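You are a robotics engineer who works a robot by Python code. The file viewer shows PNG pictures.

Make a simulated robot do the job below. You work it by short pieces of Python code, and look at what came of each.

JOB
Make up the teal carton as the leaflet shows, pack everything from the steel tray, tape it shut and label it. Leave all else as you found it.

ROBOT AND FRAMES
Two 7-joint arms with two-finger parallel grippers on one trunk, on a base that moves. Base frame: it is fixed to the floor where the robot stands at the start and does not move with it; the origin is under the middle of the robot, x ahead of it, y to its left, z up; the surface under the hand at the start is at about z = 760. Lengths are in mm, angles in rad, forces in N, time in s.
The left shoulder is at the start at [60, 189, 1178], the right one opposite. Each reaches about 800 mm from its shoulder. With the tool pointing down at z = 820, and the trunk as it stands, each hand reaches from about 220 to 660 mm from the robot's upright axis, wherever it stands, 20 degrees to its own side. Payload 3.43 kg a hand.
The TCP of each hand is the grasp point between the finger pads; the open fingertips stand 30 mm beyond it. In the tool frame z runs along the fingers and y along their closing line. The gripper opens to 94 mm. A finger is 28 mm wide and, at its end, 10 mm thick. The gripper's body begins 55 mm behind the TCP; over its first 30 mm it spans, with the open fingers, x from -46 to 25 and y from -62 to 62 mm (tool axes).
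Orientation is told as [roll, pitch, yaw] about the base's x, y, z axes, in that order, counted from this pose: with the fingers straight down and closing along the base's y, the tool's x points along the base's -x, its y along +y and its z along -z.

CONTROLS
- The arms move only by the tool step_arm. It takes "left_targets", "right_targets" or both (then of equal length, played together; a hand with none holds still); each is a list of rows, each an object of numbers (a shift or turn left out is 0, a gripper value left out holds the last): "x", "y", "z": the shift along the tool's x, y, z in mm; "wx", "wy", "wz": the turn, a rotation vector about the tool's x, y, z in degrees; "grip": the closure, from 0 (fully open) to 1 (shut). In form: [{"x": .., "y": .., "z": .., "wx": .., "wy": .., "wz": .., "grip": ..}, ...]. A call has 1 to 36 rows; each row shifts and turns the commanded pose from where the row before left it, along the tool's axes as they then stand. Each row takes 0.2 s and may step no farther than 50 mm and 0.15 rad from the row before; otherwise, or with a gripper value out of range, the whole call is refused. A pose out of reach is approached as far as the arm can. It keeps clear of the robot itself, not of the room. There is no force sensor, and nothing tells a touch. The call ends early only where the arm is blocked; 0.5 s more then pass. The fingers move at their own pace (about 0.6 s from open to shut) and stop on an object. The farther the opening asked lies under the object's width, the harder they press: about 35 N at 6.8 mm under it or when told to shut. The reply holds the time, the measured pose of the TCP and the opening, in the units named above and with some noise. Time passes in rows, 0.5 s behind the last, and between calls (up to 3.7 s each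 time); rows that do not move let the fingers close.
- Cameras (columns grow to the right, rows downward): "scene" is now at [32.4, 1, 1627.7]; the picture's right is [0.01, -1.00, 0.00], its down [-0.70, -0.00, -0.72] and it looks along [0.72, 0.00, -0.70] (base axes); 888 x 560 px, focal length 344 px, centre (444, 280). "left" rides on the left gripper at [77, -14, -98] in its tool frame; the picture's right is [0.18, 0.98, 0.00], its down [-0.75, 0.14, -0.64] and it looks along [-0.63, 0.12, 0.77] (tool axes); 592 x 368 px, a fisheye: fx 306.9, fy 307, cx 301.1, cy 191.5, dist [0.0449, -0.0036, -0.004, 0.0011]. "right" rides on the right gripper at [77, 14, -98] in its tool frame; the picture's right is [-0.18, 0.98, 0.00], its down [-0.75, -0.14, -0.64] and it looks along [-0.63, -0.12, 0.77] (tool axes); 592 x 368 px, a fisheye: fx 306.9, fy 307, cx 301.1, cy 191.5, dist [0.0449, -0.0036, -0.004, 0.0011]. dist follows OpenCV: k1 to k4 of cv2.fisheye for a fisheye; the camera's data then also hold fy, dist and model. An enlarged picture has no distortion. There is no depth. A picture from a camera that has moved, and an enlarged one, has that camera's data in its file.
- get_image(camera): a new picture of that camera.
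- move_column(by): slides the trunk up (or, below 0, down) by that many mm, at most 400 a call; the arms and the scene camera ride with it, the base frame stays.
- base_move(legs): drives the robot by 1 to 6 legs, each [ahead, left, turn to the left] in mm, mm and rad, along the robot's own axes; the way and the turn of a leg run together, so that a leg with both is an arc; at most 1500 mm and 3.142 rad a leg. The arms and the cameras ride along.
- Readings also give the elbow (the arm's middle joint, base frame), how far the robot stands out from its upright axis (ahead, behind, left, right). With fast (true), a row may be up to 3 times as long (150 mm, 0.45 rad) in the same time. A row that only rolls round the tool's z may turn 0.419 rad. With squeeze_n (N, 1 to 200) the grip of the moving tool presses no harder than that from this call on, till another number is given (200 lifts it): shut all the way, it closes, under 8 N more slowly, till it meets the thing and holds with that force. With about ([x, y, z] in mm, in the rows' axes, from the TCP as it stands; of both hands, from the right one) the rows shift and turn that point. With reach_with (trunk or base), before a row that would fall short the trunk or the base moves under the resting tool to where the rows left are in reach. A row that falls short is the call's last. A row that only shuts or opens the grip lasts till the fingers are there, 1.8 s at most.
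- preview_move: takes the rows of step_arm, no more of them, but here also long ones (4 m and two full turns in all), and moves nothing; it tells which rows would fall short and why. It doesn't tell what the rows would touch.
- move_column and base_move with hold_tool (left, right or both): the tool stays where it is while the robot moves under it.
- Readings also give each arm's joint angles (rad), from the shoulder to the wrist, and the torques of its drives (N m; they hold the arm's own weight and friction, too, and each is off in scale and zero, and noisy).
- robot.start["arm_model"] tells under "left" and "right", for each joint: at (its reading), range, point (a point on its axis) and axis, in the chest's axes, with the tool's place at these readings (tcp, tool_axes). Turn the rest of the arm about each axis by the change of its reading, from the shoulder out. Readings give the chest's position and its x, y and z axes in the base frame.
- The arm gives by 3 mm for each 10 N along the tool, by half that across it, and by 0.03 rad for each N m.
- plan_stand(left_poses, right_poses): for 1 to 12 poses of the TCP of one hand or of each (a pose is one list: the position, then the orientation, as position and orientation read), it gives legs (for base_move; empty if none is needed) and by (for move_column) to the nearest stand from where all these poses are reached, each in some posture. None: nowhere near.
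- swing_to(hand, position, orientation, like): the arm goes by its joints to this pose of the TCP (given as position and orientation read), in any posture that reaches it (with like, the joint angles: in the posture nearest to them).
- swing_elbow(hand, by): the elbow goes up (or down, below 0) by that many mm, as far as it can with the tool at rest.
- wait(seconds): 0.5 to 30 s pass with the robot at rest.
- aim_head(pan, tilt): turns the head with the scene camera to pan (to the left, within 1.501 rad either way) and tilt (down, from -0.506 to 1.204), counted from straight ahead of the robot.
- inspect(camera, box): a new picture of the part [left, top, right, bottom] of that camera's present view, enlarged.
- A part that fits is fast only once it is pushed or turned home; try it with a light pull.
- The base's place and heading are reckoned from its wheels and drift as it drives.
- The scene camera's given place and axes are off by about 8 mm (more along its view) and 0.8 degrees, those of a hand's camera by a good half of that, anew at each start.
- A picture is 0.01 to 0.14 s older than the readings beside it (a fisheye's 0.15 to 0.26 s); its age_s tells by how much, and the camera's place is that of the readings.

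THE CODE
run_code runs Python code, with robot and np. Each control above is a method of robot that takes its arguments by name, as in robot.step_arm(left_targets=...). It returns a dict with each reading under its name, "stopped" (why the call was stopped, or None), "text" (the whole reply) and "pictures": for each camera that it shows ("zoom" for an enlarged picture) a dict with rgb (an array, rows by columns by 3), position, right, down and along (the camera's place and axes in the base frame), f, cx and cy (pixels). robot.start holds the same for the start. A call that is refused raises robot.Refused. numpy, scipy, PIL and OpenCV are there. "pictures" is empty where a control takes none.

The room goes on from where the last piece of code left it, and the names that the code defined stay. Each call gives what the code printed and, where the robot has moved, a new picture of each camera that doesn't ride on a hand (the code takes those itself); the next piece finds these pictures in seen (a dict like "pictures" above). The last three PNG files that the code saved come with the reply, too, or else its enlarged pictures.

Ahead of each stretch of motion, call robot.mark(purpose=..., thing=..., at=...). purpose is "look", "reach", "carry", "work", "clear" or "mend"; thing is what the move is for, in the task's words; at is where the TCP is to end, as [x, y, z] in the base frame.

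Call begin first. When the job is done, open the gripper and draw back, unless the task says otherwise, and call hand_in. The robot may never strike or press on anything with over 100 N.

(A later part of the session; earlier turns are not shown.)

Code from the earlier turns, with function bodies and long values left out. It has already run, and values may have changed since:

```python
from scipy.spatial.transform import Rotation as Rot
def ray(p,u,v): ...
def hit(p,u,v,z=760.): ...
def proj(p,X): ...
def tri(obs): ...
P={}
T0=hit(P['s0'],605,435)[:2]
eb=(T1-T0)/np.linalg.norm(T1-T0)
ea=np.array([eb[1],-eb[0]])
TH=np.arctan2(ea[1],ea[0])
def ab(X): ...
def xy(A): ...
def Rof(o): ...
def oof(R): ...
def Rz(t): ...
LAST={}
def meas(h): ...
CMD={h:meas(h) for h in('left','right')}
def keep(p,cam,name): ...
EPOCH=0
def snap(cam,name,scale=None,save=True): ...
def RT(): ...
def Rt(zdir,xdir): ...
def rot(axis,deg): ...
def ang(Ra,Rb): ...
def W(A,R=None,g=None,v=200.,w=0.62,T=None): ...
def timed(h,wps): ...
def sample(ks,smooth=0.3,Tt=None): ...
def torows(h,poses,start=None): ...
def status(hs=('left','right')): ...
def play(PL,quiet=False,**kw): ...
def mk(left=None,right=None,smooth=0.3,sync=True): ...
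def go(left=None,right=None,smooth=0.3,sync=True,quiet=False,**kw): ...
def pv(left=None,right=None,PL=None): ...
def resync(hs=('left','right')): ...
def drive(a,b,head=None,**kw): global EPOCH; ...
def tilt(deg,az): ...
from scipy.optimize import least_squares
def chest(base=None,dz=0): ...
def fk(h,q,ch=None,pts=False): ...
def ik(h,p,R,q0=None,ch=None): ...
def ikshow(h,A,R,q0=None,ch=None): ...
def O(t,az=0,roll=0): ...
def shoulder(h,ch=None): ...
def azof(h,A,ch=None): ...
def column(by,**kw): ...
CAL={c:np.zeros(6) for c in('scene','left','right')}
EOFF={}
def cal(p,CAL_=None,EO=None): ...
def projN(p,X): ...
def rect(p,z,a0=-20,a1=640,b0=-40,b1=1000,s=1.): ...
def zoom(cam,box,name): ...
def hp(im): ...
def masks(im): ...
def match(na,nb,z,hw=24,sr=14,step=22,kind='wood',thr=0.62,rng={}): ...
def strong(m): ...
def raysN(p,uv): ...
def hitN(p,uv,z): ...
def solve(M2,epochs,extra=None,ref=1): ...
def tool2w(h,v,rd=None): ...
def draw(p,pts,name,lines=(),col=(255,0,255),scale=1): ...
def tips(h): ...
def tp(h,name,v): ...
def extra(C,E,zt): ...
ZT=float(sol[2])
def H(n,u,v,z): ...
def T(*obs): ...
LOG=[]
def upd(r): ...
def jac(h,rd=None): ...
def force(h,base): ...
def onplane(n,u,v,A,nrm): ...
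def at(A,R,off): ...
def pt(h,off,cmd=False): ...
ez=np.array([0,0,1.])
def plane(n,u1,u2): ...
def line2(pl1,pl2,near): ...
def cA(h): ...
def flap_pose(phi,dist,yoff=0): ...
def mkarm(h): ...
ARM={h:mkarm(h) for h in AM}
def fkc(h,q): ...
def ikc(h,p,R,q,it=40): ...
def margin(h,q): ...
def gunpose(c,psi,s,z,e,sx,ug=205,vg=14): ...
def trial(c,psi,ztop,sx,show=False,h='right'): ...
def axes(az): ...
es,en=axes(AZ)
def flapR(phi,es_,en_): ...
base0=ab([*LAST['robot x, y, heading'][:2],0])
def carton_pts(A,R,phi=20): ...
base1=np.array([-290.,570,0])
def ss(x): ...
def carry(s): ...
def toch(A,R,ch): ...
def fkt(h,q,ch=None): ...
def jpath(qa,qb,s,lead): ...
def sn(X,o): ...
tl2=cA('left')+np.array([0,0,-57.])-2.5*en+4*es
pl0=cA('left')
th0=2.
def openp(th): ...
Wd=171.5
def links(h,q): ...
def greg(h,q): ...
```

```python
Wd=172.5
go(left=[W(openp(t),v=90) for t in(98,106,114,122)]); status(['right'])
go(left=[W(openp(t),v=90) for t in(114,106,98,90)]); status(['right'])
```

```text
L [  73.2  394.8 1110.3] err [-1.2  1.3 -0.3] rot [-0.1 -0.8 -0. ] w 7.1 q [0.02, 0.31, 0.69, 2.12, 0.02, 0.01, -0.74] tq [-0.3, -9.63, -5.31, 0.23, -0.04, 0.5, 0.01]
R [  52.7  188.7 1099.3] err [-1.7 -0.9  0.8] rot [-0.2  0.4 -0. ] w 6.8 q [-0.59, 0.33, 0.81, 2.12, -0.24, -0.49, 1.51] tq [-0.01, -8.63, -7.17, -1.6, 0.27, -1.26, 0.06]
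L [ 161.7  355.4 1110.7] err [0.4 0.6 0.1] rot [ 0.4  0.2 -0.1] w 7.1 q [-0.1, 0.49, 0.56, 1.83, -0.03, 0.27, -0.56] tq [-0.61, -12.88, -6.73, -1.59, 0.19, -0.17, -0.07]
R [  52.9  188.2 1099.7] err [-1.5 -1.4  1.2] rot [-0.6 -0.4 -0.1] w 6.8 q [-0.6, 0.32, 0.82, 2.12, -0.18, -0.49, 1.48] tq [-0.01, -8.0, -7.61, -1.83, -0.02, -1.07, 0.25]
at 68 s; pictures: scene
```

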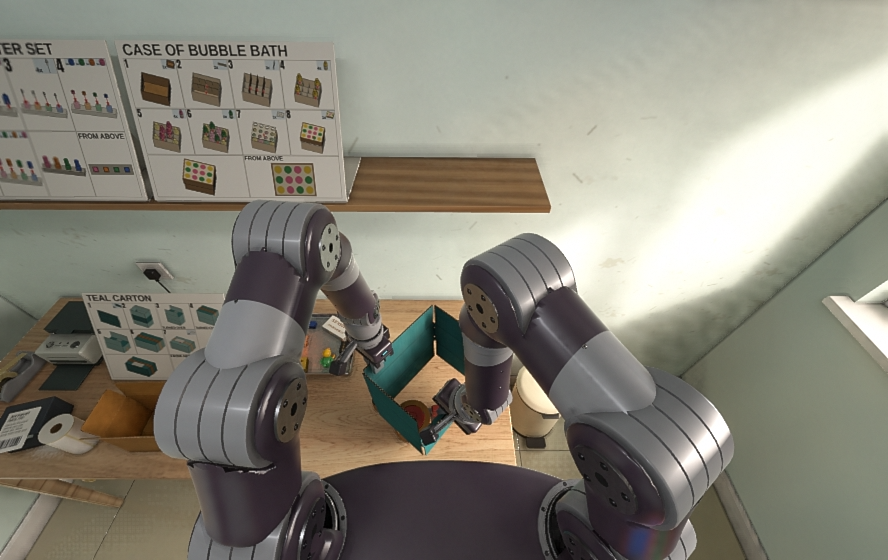

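```python
robot.mark(purpose='carry',thing='teal carton',at=xy(cA('right')+base1-base0-78*ez).tolist())
cm={h:(CMD[h][0]-meas(h)[0]) for h in CMD}
drive(-290,570); status()
snap('scene','s7',save=False); snap('left','l8'); snap('right','r8'); zoom('scene',[250,260,560,470],'t8')
```

```text
None base [-288.7  570.5    0. ] [-37.5, 88.8, 0.235] out [444.0, 240.0, 263.0, 278.0]
L [ 106.6  731.1 1110.1] err [0. 0. 0.] rot [0. 0. 0.] w 7.1 q [-0.1, 0.49, 0.56, 1.83, -0.03, 0.27, -0.57] tq [-0.94, -11.86, -7.01, -2.23, 0.16, 0.0, -0.02]
R [  -0.1  561.4 1099.4] err [0. 0. 0.] rot [0. 0. 0.] w 6.9 q [-0.6, 0.32, 0.81, 2.12, -0.19, -0.49, 1.48] tq [0.33, -7.67, -7.42, -1.75, 0.07, -1.11, 0.25]
at 71 s; pictures: scene, l8.png, r8.png, t8.png
```

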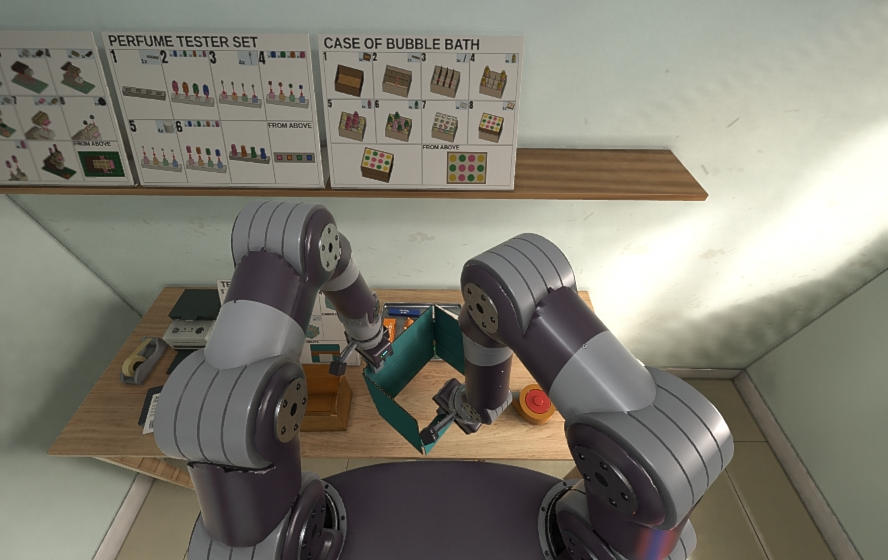

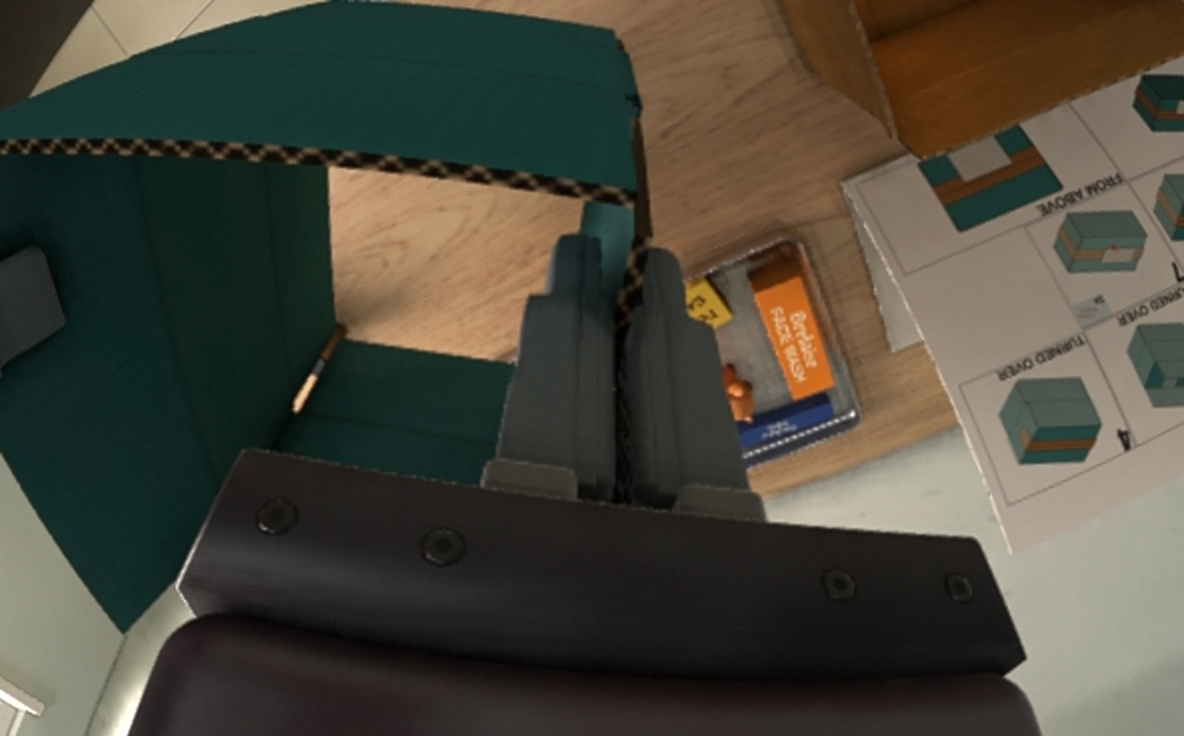

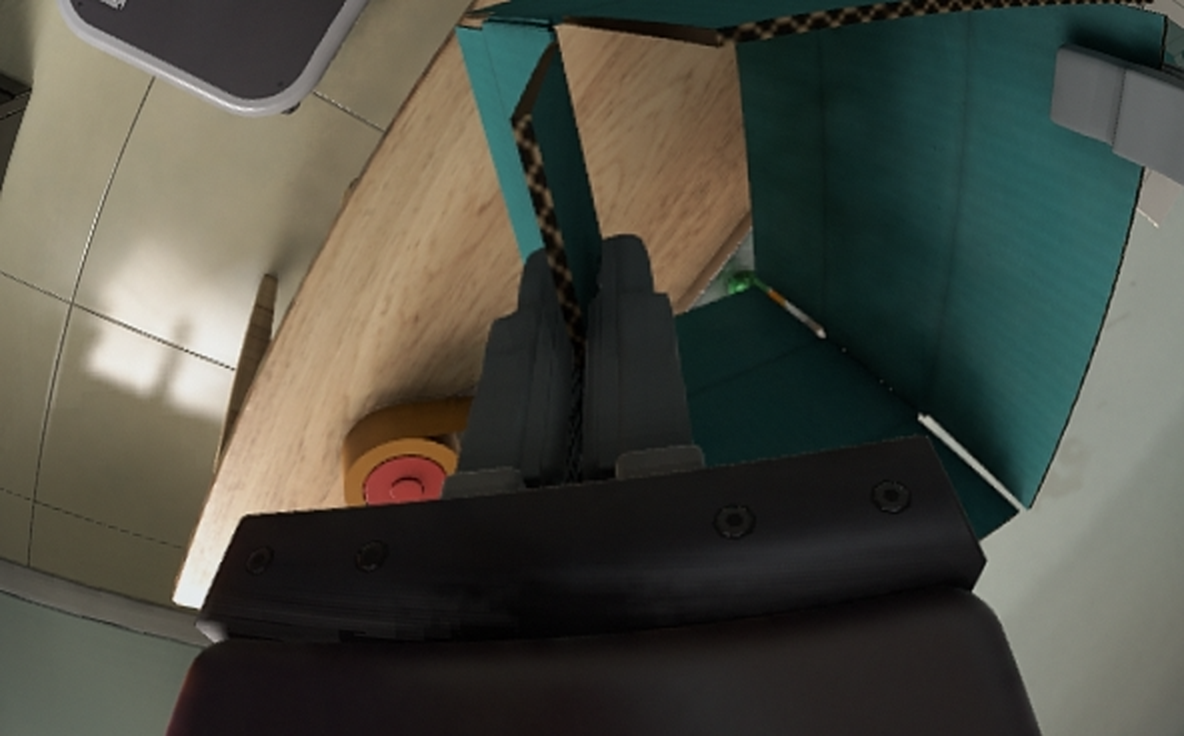

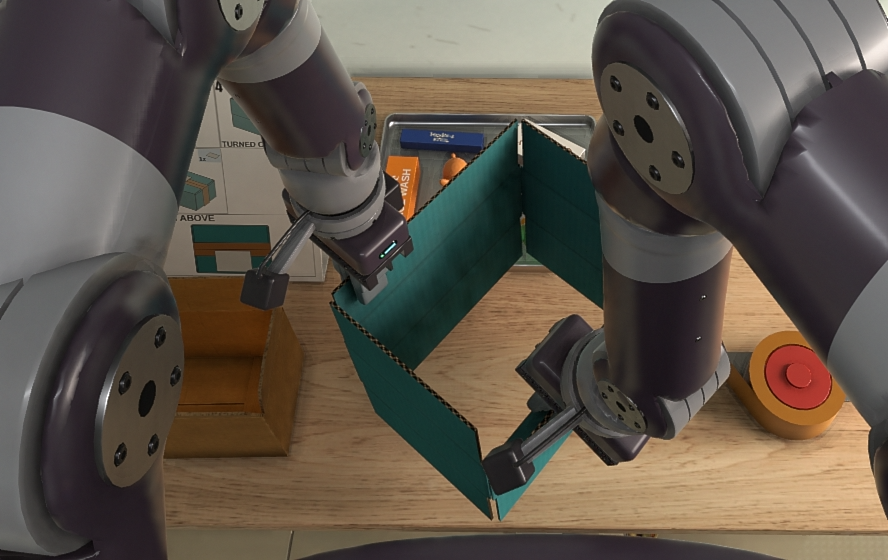

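```python
P['ref2']=P['b']; P['ref1']=P['t1']; P['ref3']=P['t2']
FR={1:(T0.copy(),TH)}
e0=EOFF[0]; Q=Rz(e0[2]/1000)[:2,:2]; FR[0]=(Q.T@(T0-e0[:2]),TH-e0[2]/1000)
def setframe(t0,th):
    global T0,TH,ea,eb
    T0=np.array(t0,float); TH=float(th); ea=np.array([np.cos(TH),np.sin(TH)]); eb=np.array([-ea[1],ea[0]]); FR[EPOCH]=(T0.copy(),TH)
setframe(T0,TH)
def cal(p,CAL_=None,EO=None):
    d=(CAL_ or CAL)[p['cam']]; Rc=np.column_stack([p['right'],p['down'],p['along']]); U,_,Vt=np.linalg.svd(Rc); Rc=U@Vt
    Rb_=p['Rbase'] if 'Rbase' in p else Rc
    pos=p['position']+Rb_@d[:3]; Rn=Rb_@Rot.from_rotvec(d[3:]/1000).as_matrix()@Rb_.T@Rc
    t0,th=FR.get(p['epoch'],(T0,TH)); Q=Rz(TH-th); pos=Q@(pos-np.r_[t0,0])+np.r_[T0,0]; Rn=Q@Rn
    q=dict(p); q.update(position=pos,right=Rn[:,0],down=Rn[:,1],along=Rn[:,2]); return q
def reloc(names,refs=('ref1','ref2','ref3'),sr=14,rng={}):
    FR.setdefault(EPOCH,(T0.copy(),TH))
    for it in range(2):
        A=[];B=[]
        for n in names:
            for r_ in refs:
                for m in match(r_,n,ZT,hw=20,sr=sr if it==0 else 5,step=18,thr=0.65,rng=rng):
                    A.append(ab(hit(cal(P[r_]),*m[2],ZT))[:2]); B.append(ab(hit(cal(P[n]),*m[3],ZT))[:2])
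        A=np.array(A);B=np.array(B)
        if len(A)<6: print('few matches',len(A)); return
        c=A.mean(0); f=lambda x:np.r_[((A-c)@Rz(x[2]/1000)[:2,:2].T+c+x[:2]-B).ravel(),x[2]/6]
        s=least_squares(f,np.r_[np.median(B-A,0),0],loss='cauchy',f_scale=0.7); x=s.x
        o=Rz(x[2]/1000)[:2,:2]@(-c)+c+x[:2]
        setframe(T0+o[0]*ea+o[1]*eb,TH+x[2]/1000); print(len(A),'shift',x,'res',np.median(np.abs(s.fun)).round(2),'at',c)
reloc(['t8']); status()
Hp0=pt('right',[0,0,76]); HpL=pt('left',[0,0,30+53]); print(Hp0,HpL,sn(HpL,Hp0))
print('far corner top',T(('t8',517,120),('r8',514,254)),'far bottom',T(('t8',523,256),('r8',377,139)))
print('near bottom',T(('t8',500,520),('r8',228,14)),'left bottom',T(('t8',376,412),('l8',307,15)),'left top',T(('t8',333,303),('l8',325,97)))
```

```text
73 shift [-1.8  2.4 -0.2] res 0.26 at [116.1 554.7]
98 shift [0.1 0.1 0.1] res 0.25 at [175.3 554.2]
L [ 108.3  728.6 1110.1] err [0. 0. 0.] rot [0. 0. 0.] w 7.1 q [-0.1, 0.49, 0.56, 1.83, -0.03, 0.27, -0.57] tq [-0.94, -11.86, -7.01, -2.23, 0.16, 0.0, -0.02]
R [   1.6  558.9 1099.4] err [0. 0. 0.] rot [0. 0. 0.] w 6.9 q [-0.6, 0.32, 0.81, 2.12, -0.19, -0.49, 1.48] tq [0.33, -7.67, -7.42, -1.75, 0.07, -1.11, 0.25]
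[  20.4  579.8 1028.8] [ 108.2  728.9 1027.1] [-28.6 170.7  -1.7]
far corner top (array([ 263.7,  598.4, 1117.1]), [0.6, 0.6]) far bottom (array([269.2, 595.1, 842.5]), [0.2, 0.2])
near bottom (array([-23. , 611.4, 859.1]), [0.0, 0.0]) left bottom (array([ 80.1, 744.4, 855.7]), [0.4, 0.4]) left top (array([  82.1,  748.3, 1100.3]), [0.7, 0.7])
at 71 s; pictures: none, as the robot has not moved
```

```python
dv=np.array([5,0,-75.]); b=dict(LAST)
robot.mark(purpose='carry',thing='teal carton',at=xy(cA('right')+dv).tolist())
go(left=[W(cA('left')+dv*0.8,v=100),W(cA('left')+dv,v=40)],right=[W(cA('right')+dv*0.8,v=100),W(cA('right')+dv,v=40)])
snap('scene','s7',save=False); zoom('scene',[340,280,520,470],'t8'); snap('right','r8')
```

```text
L [ 114.5  725.1 1035.6] err [ 1.1 -3.5  0.5] rot [ 0.1 -0.1 -0. ] w 7.1 q [-0.1, 0.7, 0.62, 1.68, -0.05, 0.14, -0.55] tq [-1.18, -12.7, -6.03, -1.06, 0.02, 0.21, 0.06]
R [   4.6  558.2 1025. ] err [-2.  -0.6  0.6] rot [-0.2 -0.   0.2] w 6.8 q [-0.6, 0.58, 0.92, 1.89, -0.15, -0.62, 1.43] tq [-0.53, -9.23, -7.34, -1.53, 0.18, -1.38, 0.03]
at 73 s; pictures: scene, t8.png, r8.png
```

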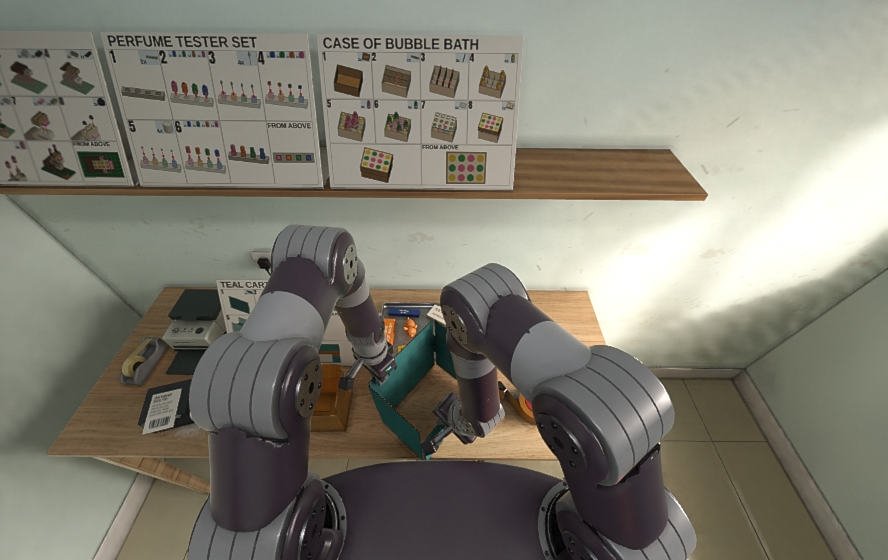

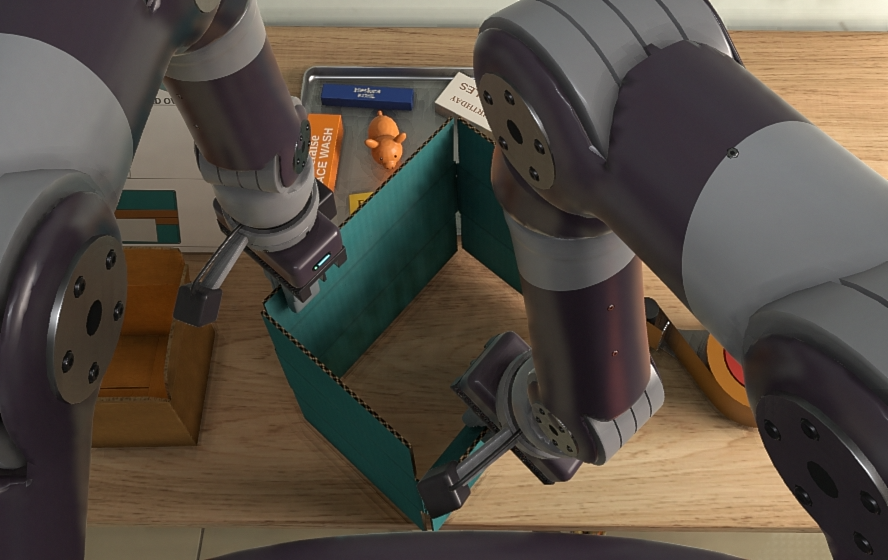

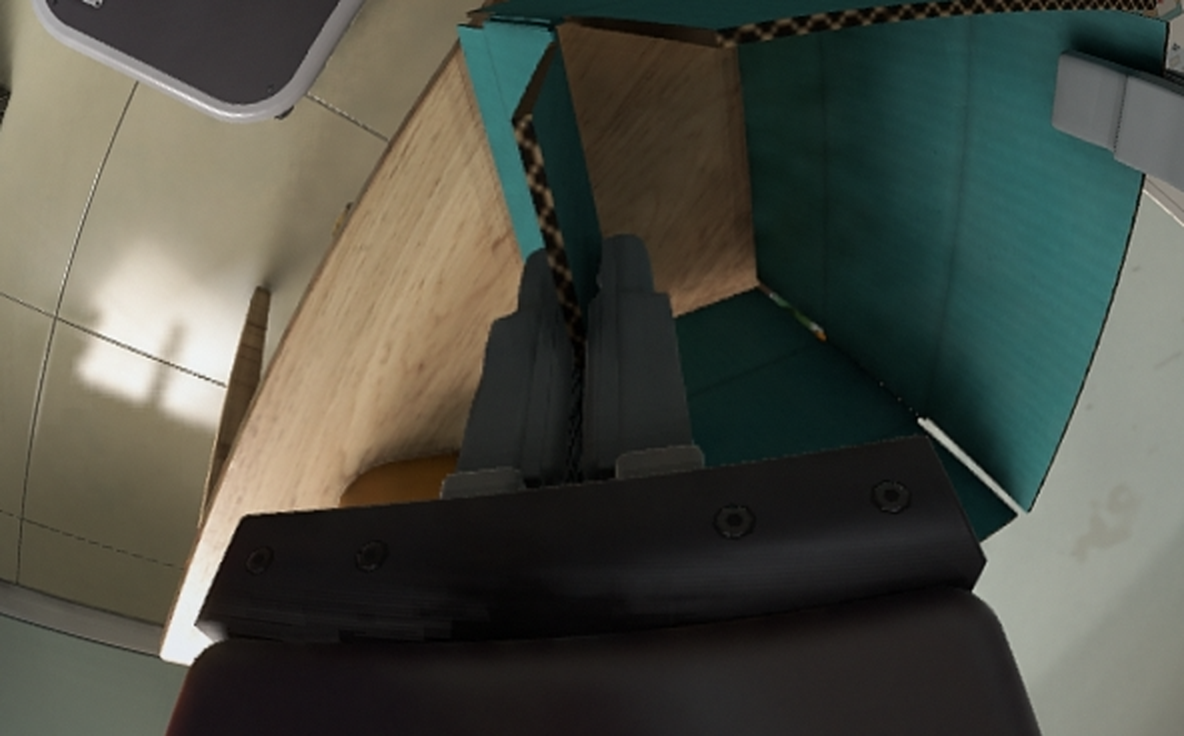

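```python
dv=np.array([0,0,-4.])
go(left=[W(cA('left')+dv,v=20)],right=[W(cA('right')+dv,v=20)],smooth=0.)
robot.mark(purpose='clear',thing='teal carton',at=xy(cA('right')).tolist())
go(left=[W(None,g=0.65,T=0.4)],right=[W(None,g=0.65,T=0.4)],smooth=0.)
snap('scene','s7',save=False); zoom('scene',[340,280,520,470],'t8'); snap('right','r8'); snap('left','l8')
```

```text
L [ 114.7  726.5 1031.9] err [ 1.4 -2.1  0.8] rot [ 0.1 -0.1 -0. ] w 7.1 q [-0.1, 0.72, 0.62, 1.67, -0.05, 0.14, -0.55] tq [-0.68, -12.84, -6.28, -0.94, 0.04, 0.28, -0.05]
R [   6.9  557.4 1019.7] err [ 0.3 -1.5 -0.7] rot [-0.2 -0.   0.2] w 6.8 q [-0.59, 0.6, 0.92, 1.87, -0.15, -0.63, 1.42] tq [-0.17, -9.08, -6.64, -1.34, 0.12, -1.32, 0.12]
L [ 111.6  726.  1031. ] err [-1.7 -2.6 -0.1] rot [ 0.1  0.1 -0. ] w 33.0 q [-0.1, 0.72, 0.62, 1.67, -0.04, 0.14, -0.55] tq [-0.43, -13.46, -6.82, -1.52, 0.09, -0.11, -0.01]
R [   7.3  557.6 1019.4] err [ 0.7 -1.3 -1. ] rot [-0.1  0.1  0.2] w 33.0 q [-0.59, 0.6, 0.92, 1.87, -0.16, -0.62, 1.43] tq [-0.67, -8.69, -5.86, -0.26, 0.03, -0.62, -0.03]
at 75 s; pictures: scene, t8.png, r8.png, l8.png
```

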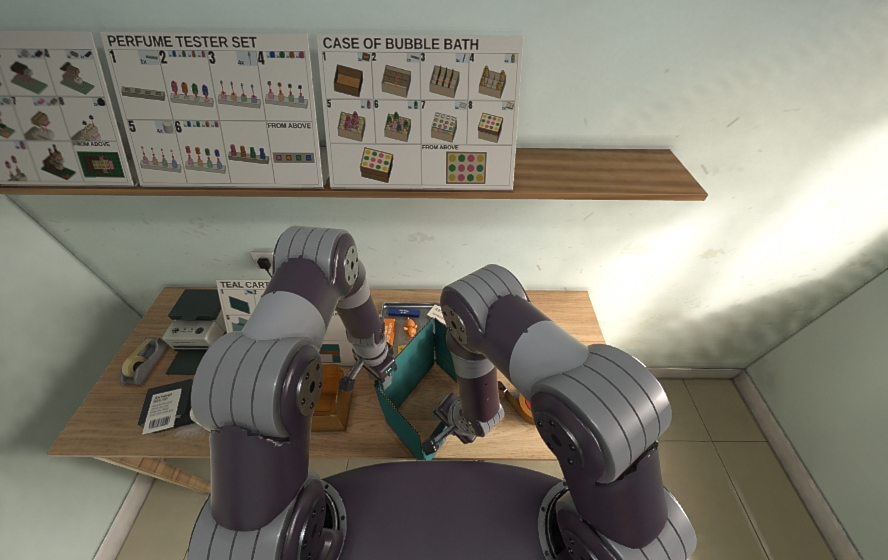

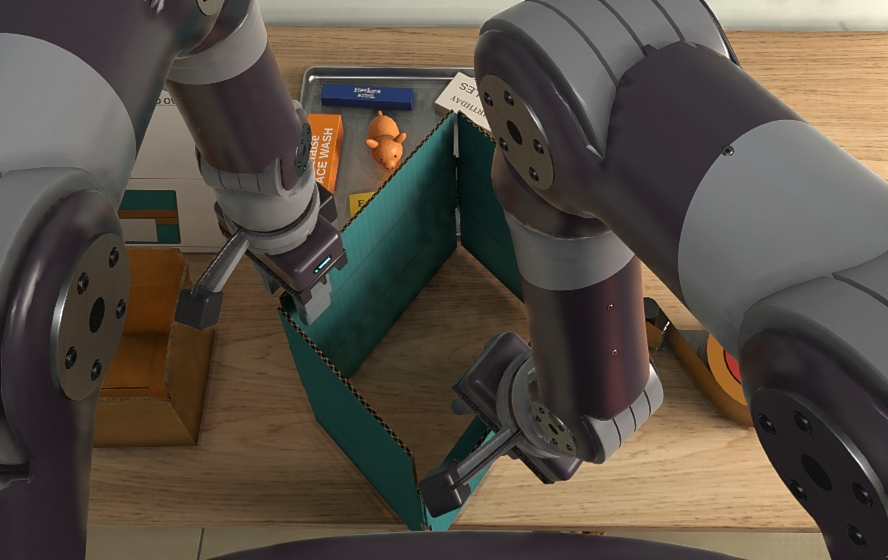

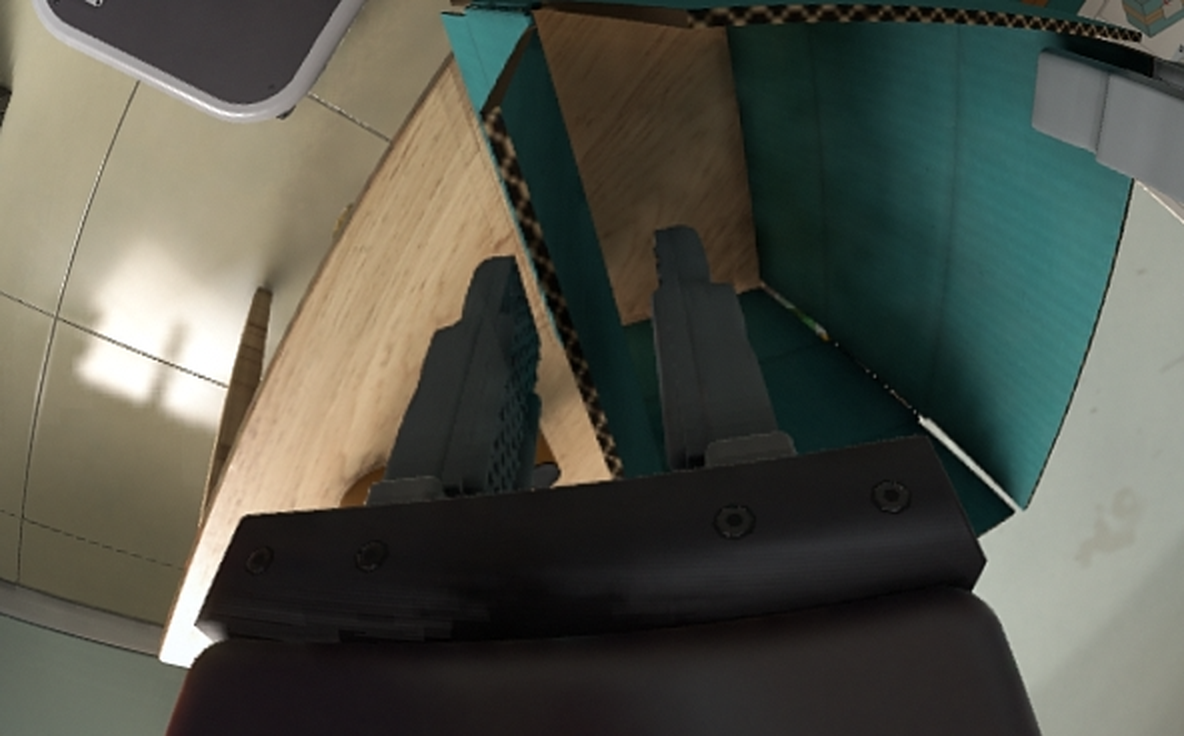

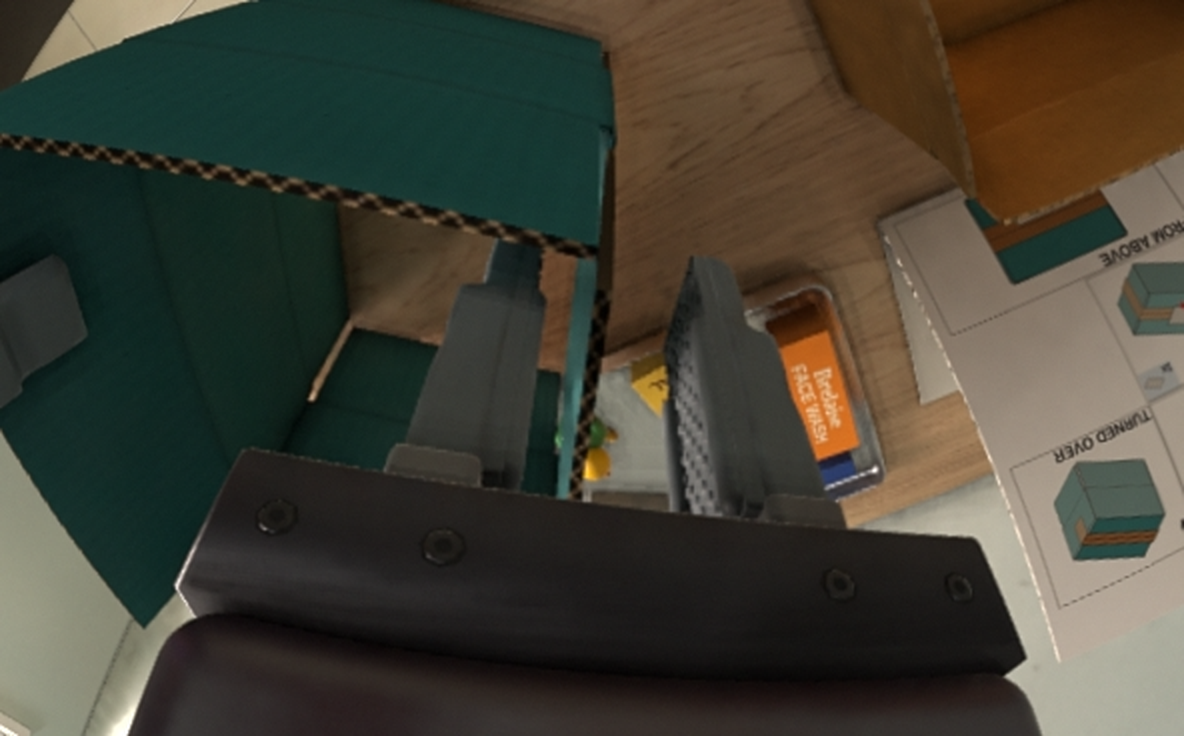

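```python
def azd(A,B): d=np.array(B)-A; return round(float(np.degrees(np.arctan2(d[1],d[0]))),1),round(float(np.linalg.norm(d[:2])),1)
cf=H('t8',456,112,1037); cl=H('t8',282,294,1037); dl=H('t8',279,309,1033); dn=H('t8',410,453,1033)
print(cf,cl,dl,dn,azd(cl,cf),azd(dn,dl))
print('l8 D edge',azd(H('l8',2,69,1033),H('l8',296,125,1033)),'C edge',azd(H('l8',301,147,1037),H('l8',288,248,1037)))
print('r8 D edge',azd(H('r8',347,9,1033),H('r8',568,18,1033)),'C bottom',azd(H('r8',363,14,761),H('r8',380,141,761)),'B bottom',azd(H('r8',268,8,761),H('r8',311,161,761)))
```

```text
[ 279.7  593.6 1037. ] [  98.5  732.  1037. ] [  87.4  733.5 1033. ] [ -23.9  621.4 1033. ] (-37.4, 228.0) (45.2, 158.0)
l8 D edge (45.0, 128.6) C edge (-35.3, 55.4)
r8 D edge (44.8, 150.1) C bottom (-36.3, 202.0) B bottom (-36.5, 223.9)
at 75 s; pictures: none, as the robot has not moved
```

```python
es1,en1=axes(-36.5)
robot.mark(purpose='mend',thing='teal carton',at=xy(cA('left')+50*es1).tolist())
go(left=[W(cA('left')+50*es1-3*en1,v=60)],smooth=0.2)
snap('scene','s7',save=False); zoom('scene',[340,280,520,470],'t8'); snap('right','r8'); snap('left','l8')
```

```text
L [ 150.9  693.3 1030.8] err [-0.9 -3.1 -0.3] rot [ 0.1  0.1 -0. ] w 33.0 q [-0.17, 0.81, 0.54, 1.53, -0.03, 0.27, -0.49] tq [-0.48, -14.93, -7.1, -1.96, 0.11, -0.16, 0.0]
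at 76 s; pictures: scene, t8.png, r8.png, l8.png
```

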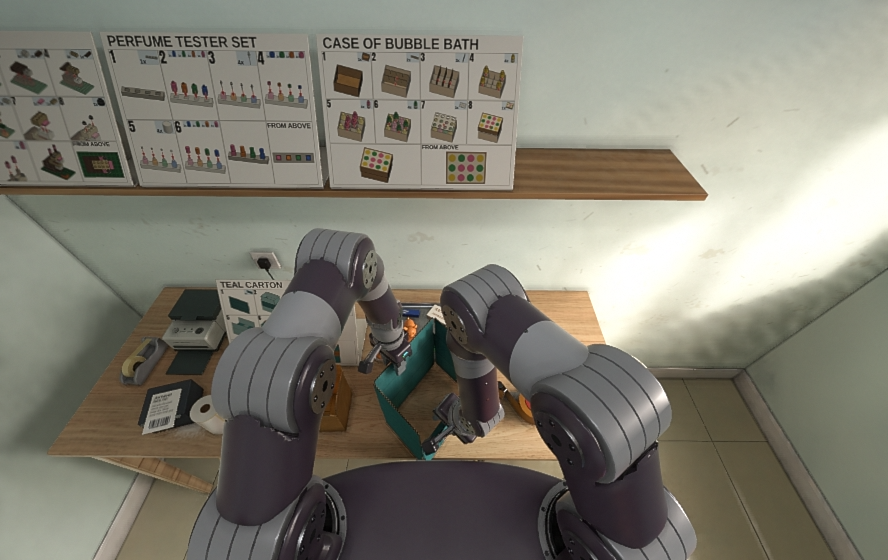

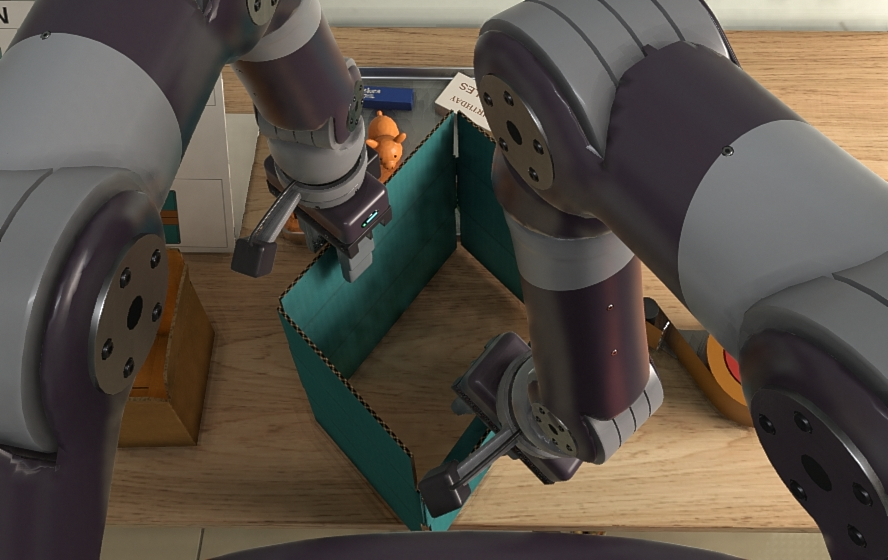

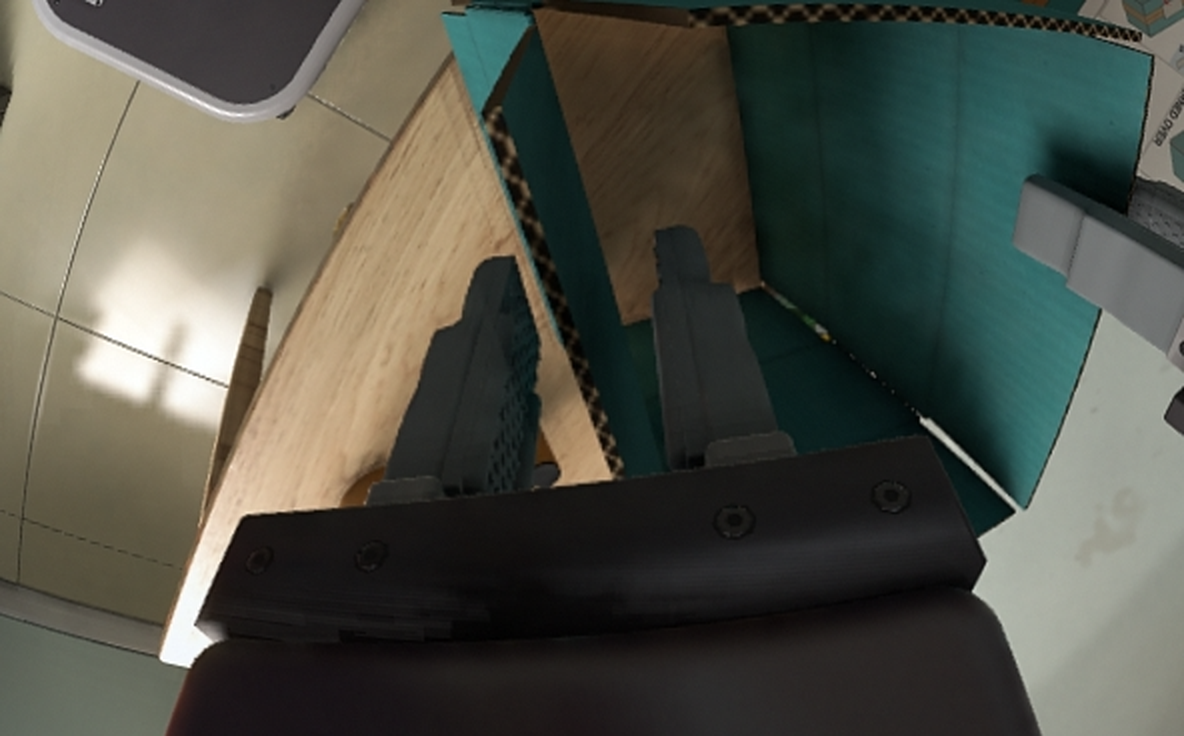

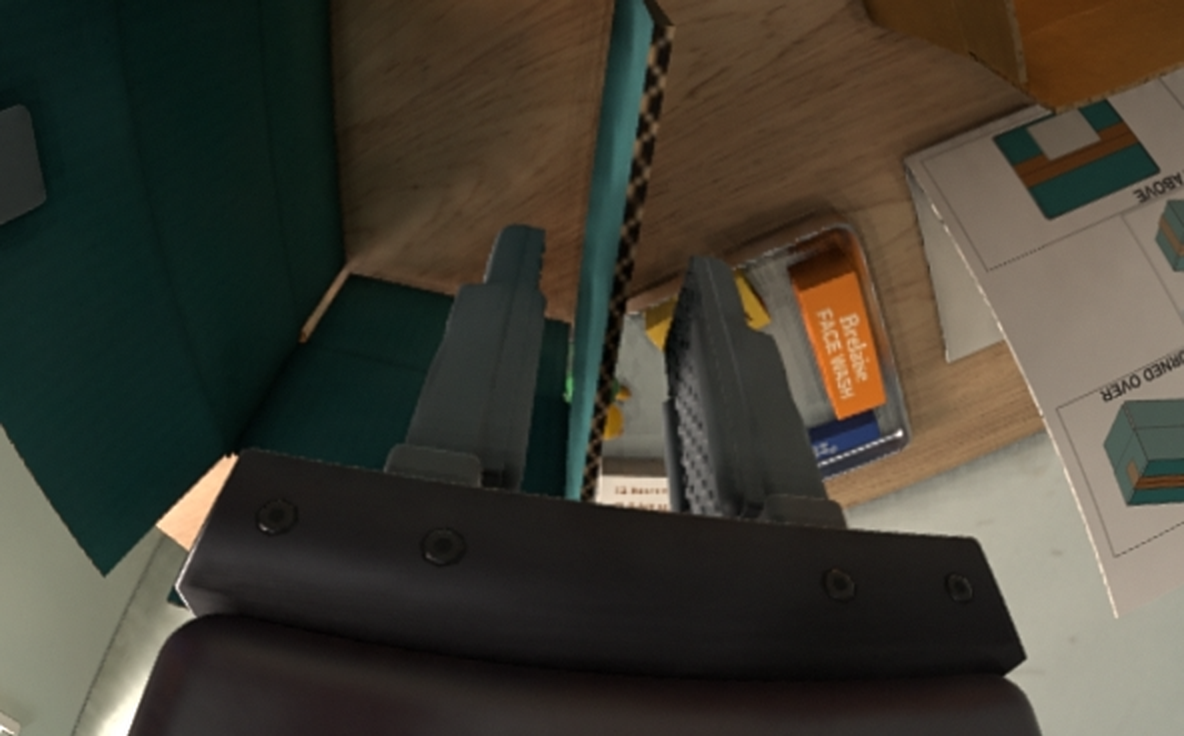

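```python
robot.mark(purpose='mend',thing='teal carton',at=xy(cA('left')+6*ez).tolist())
go(left=[W(None,g=1,T=0.5),W(cA('left')+6*ez,v=30)],right=[W(None,g=1,T=0.5),W(cA('right')+6*ez,v=30)],smooth=0.1)
snap('scene','s7',save=False); zoom('scene',[340,280,520,470],'t8'); snap('right','r8'); snap('left','l8')
```

```text
L [ 151.5  693.8 1036.5] err [-0.3 -2.7 -0.6] rot [ 0.2 -0.1 -0. ] w 6.7 q [-0.17, 0.79, 0.54, 1.54, -0.03, 0.27, -0.48] tq [-0.74, -14.52, -7.05, -1.54, 0.15, -0.23, -0.07]
R [   6.6  557.4 1026.5] err [-0.  -1.5  0.1] rot [ 0.1  0.5 -0. ] w 7.3 q [-0.59, 0.58, 0.91, 1.89, -0.16, -0.61, 1.44] tq [-0.17, -8.75, -6.97, -1.14, -0.08, -1.02, 0.17]
at 78 s; pictures: scene, t8.png, r8.png, l8.png
```

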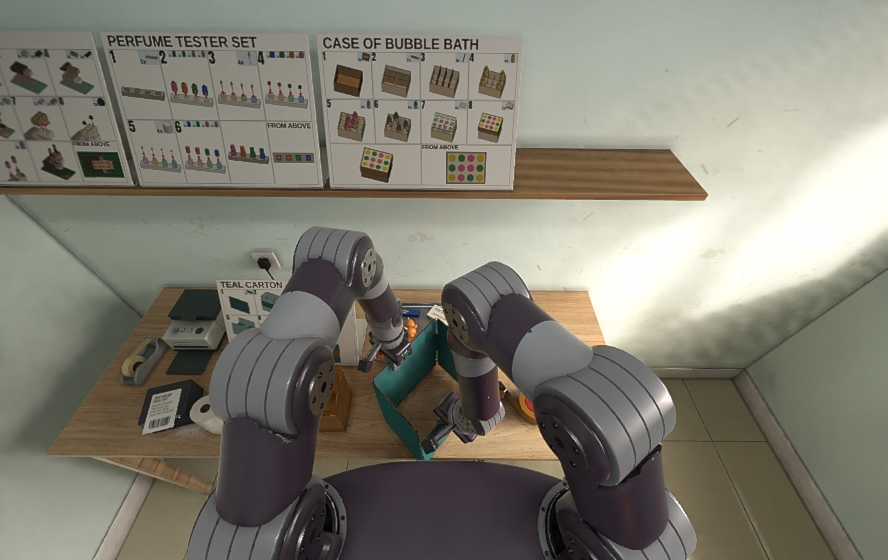

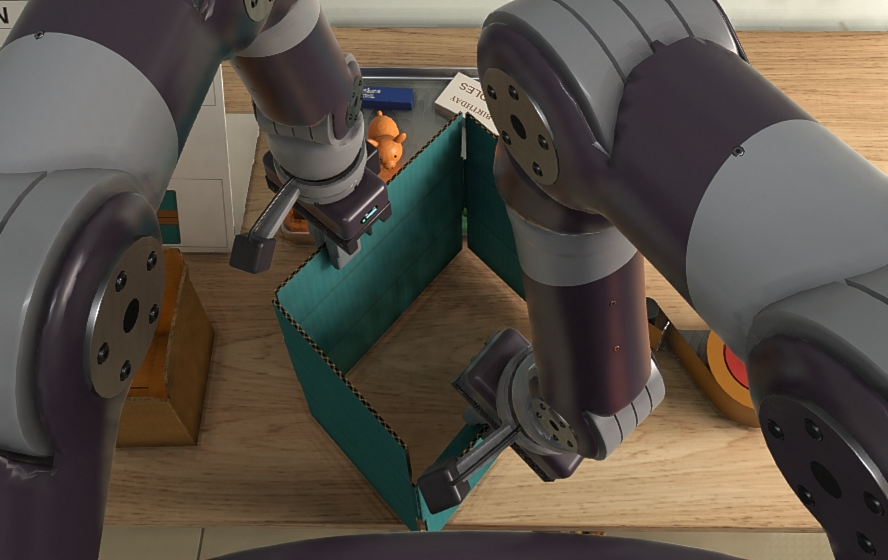

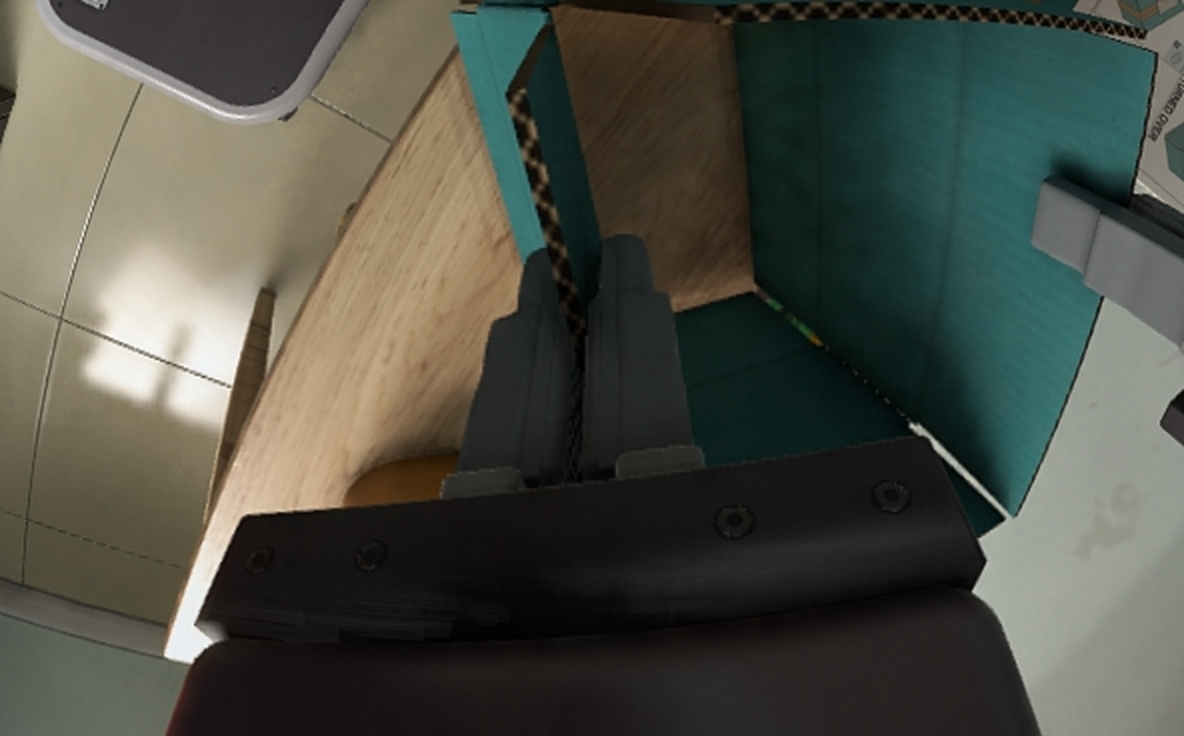

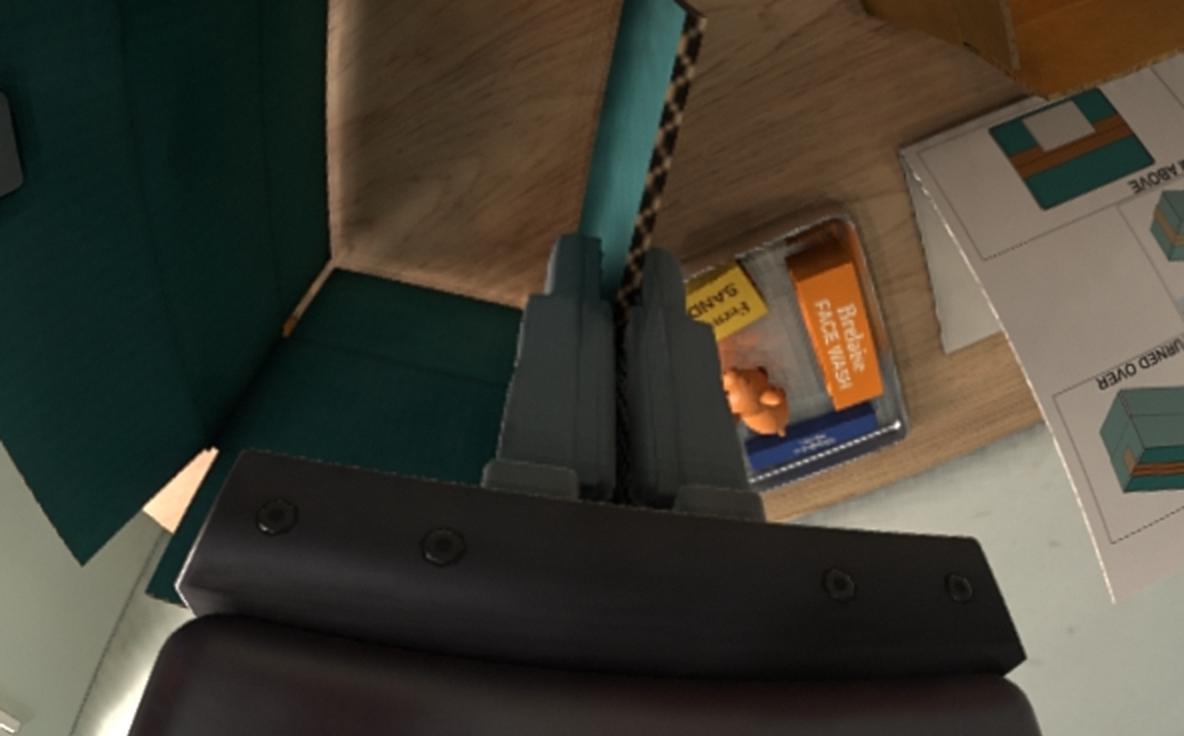

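```python
aC=azd(H('t8',279,292,1043),H('t8',462,113,1043)); aD=azd(H('t8',408,447,1039),H('t8',275,305,1039)); aD2=azd(H('r8',360,7,1039),H('r8',571,17,1039)); print(aC,aD,aD2)
th0=(aD[0]+aD2[0])/2-aC[0]; print('theta',th0)
es,en=axes(aC[0]); pl0=cA('left'); Wd=171.5
Lw=[W(openp(t),v=90) for t in(95,104,113,122,130,138)]
robot.mark(purpose='work',thing='teal carton',at=xy(openp(90)).tolist())
pv(left=Lw)
go(left=Lw); status(['right'])
snap('scene','s7',save=False); zoom('scene',[320,300,520,500],'t9')
go(left=[W(openp(t),v=90) for t in(130,122,113,104,97,91)]); status(['right'])
```

```text
(-39.4, 229.2) (45.9, 157.6) (44.8, 150.1)
theta 84.75
rows 11 every row is in reach
L [   8.5  740.6 1037.9] err [ 2.9 -3.4  0.8] rot [-0.  -1.   0.7] w 6.8 q [-0.07, 0.16, 1.32, 1.63, -0.26, 0.01, -0.35] tq [-0.85, -6.87, -3.22, 2.11, -0.32, 1.32, -0.46]
R [   5.   558.4 1025.8] err [-1.6 -0.5 -0.6] rot [0.2 0.8 1. ] w 7.3 q [-0.58, 0.58, 0.91, 1.89, -0.19, -0.61, 1.44] tq [1.32, -9.86, -8.03, -2.16, 0.84, -1.78, 0.36]
L [ 137.4  706.2 1036.4] err [-0.3 -2.6 -0.7] rot [0.7 0.4 0.1] w 6.7 q [-0.15, 0.64, 0.79, 1.43, -0.05, 0.29, -0.5] tq [-0.44, -13.31, -7.62, -2.49, 0.03, -0.18, -0.06]
R [   6.8  558.3 1025.5] err [ 0.2 -0.6 -0.9] rot [-0.5 -0.3 -0.2] w 7.2 q [-0.6, 0.58, 0.92, 1.89, -0.14, -0.62, 1.42] tq [-1.11, -9.15, -6.93, -1.07, -0.08, -0.94, 0.05]
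at 83 s; pictures: scene, t9.png
```

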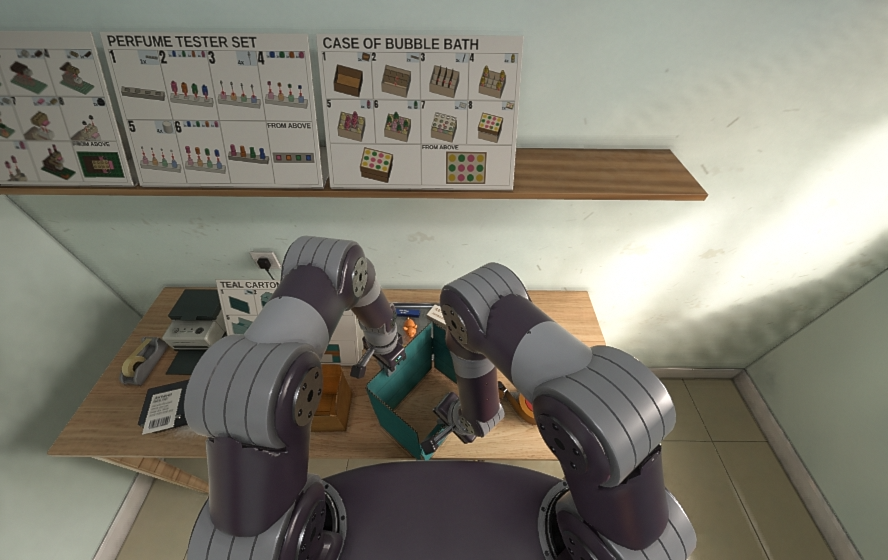

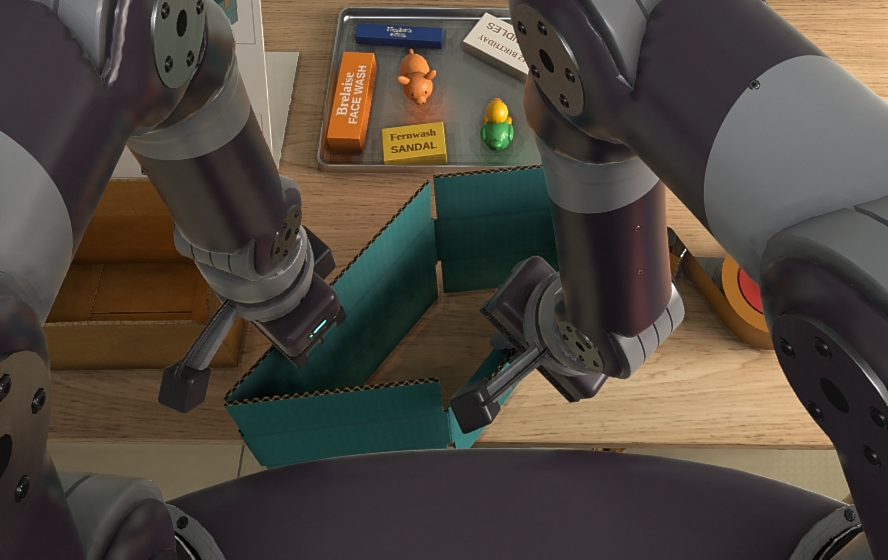

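```python
robot.mark(purpose='clear',thing='teal carton',at=xy(cA('right')-6*ez).tolist())
go(left=[W(cA('left')-6*ez,v=30),W(None,g=0.65,T=0.4)],right=[W(cA('right')-6*ez,v=30),W(None,g=0.65,T=0.4)],smooth=0.1)
snap('scene','s7',save=False); zoom('scene',[340,280,520,470],'t8'); snap('right','r8')
```

```text
L [ 138.1  706.4 1031.3] err [ 0.4 -2.4  0.2] rot [ 0.1  0.1 -0. ] w 32.6 q [-0.14, 0.66, 0.79, 1.42, -0.03, 0.28, -0.52] tq [-0.74, -13.54, -7.3, -2.29, 0.12, -0.14, 0.0]
R [   7.8  559.2 1020.3] err [ 1.2  0.3 -0.1] rot [-0.2 -0.1 -0.1] w 32.3 q [-0.59, 0.6, 0.92, 1.87, -0.15, -0.62, 1.43] tq [-0.48, -8.69, -5.96, -0.25, -0.05, -0.58, 0.03]
at 84 s; pictures: scene, t8.png, r8.png
```

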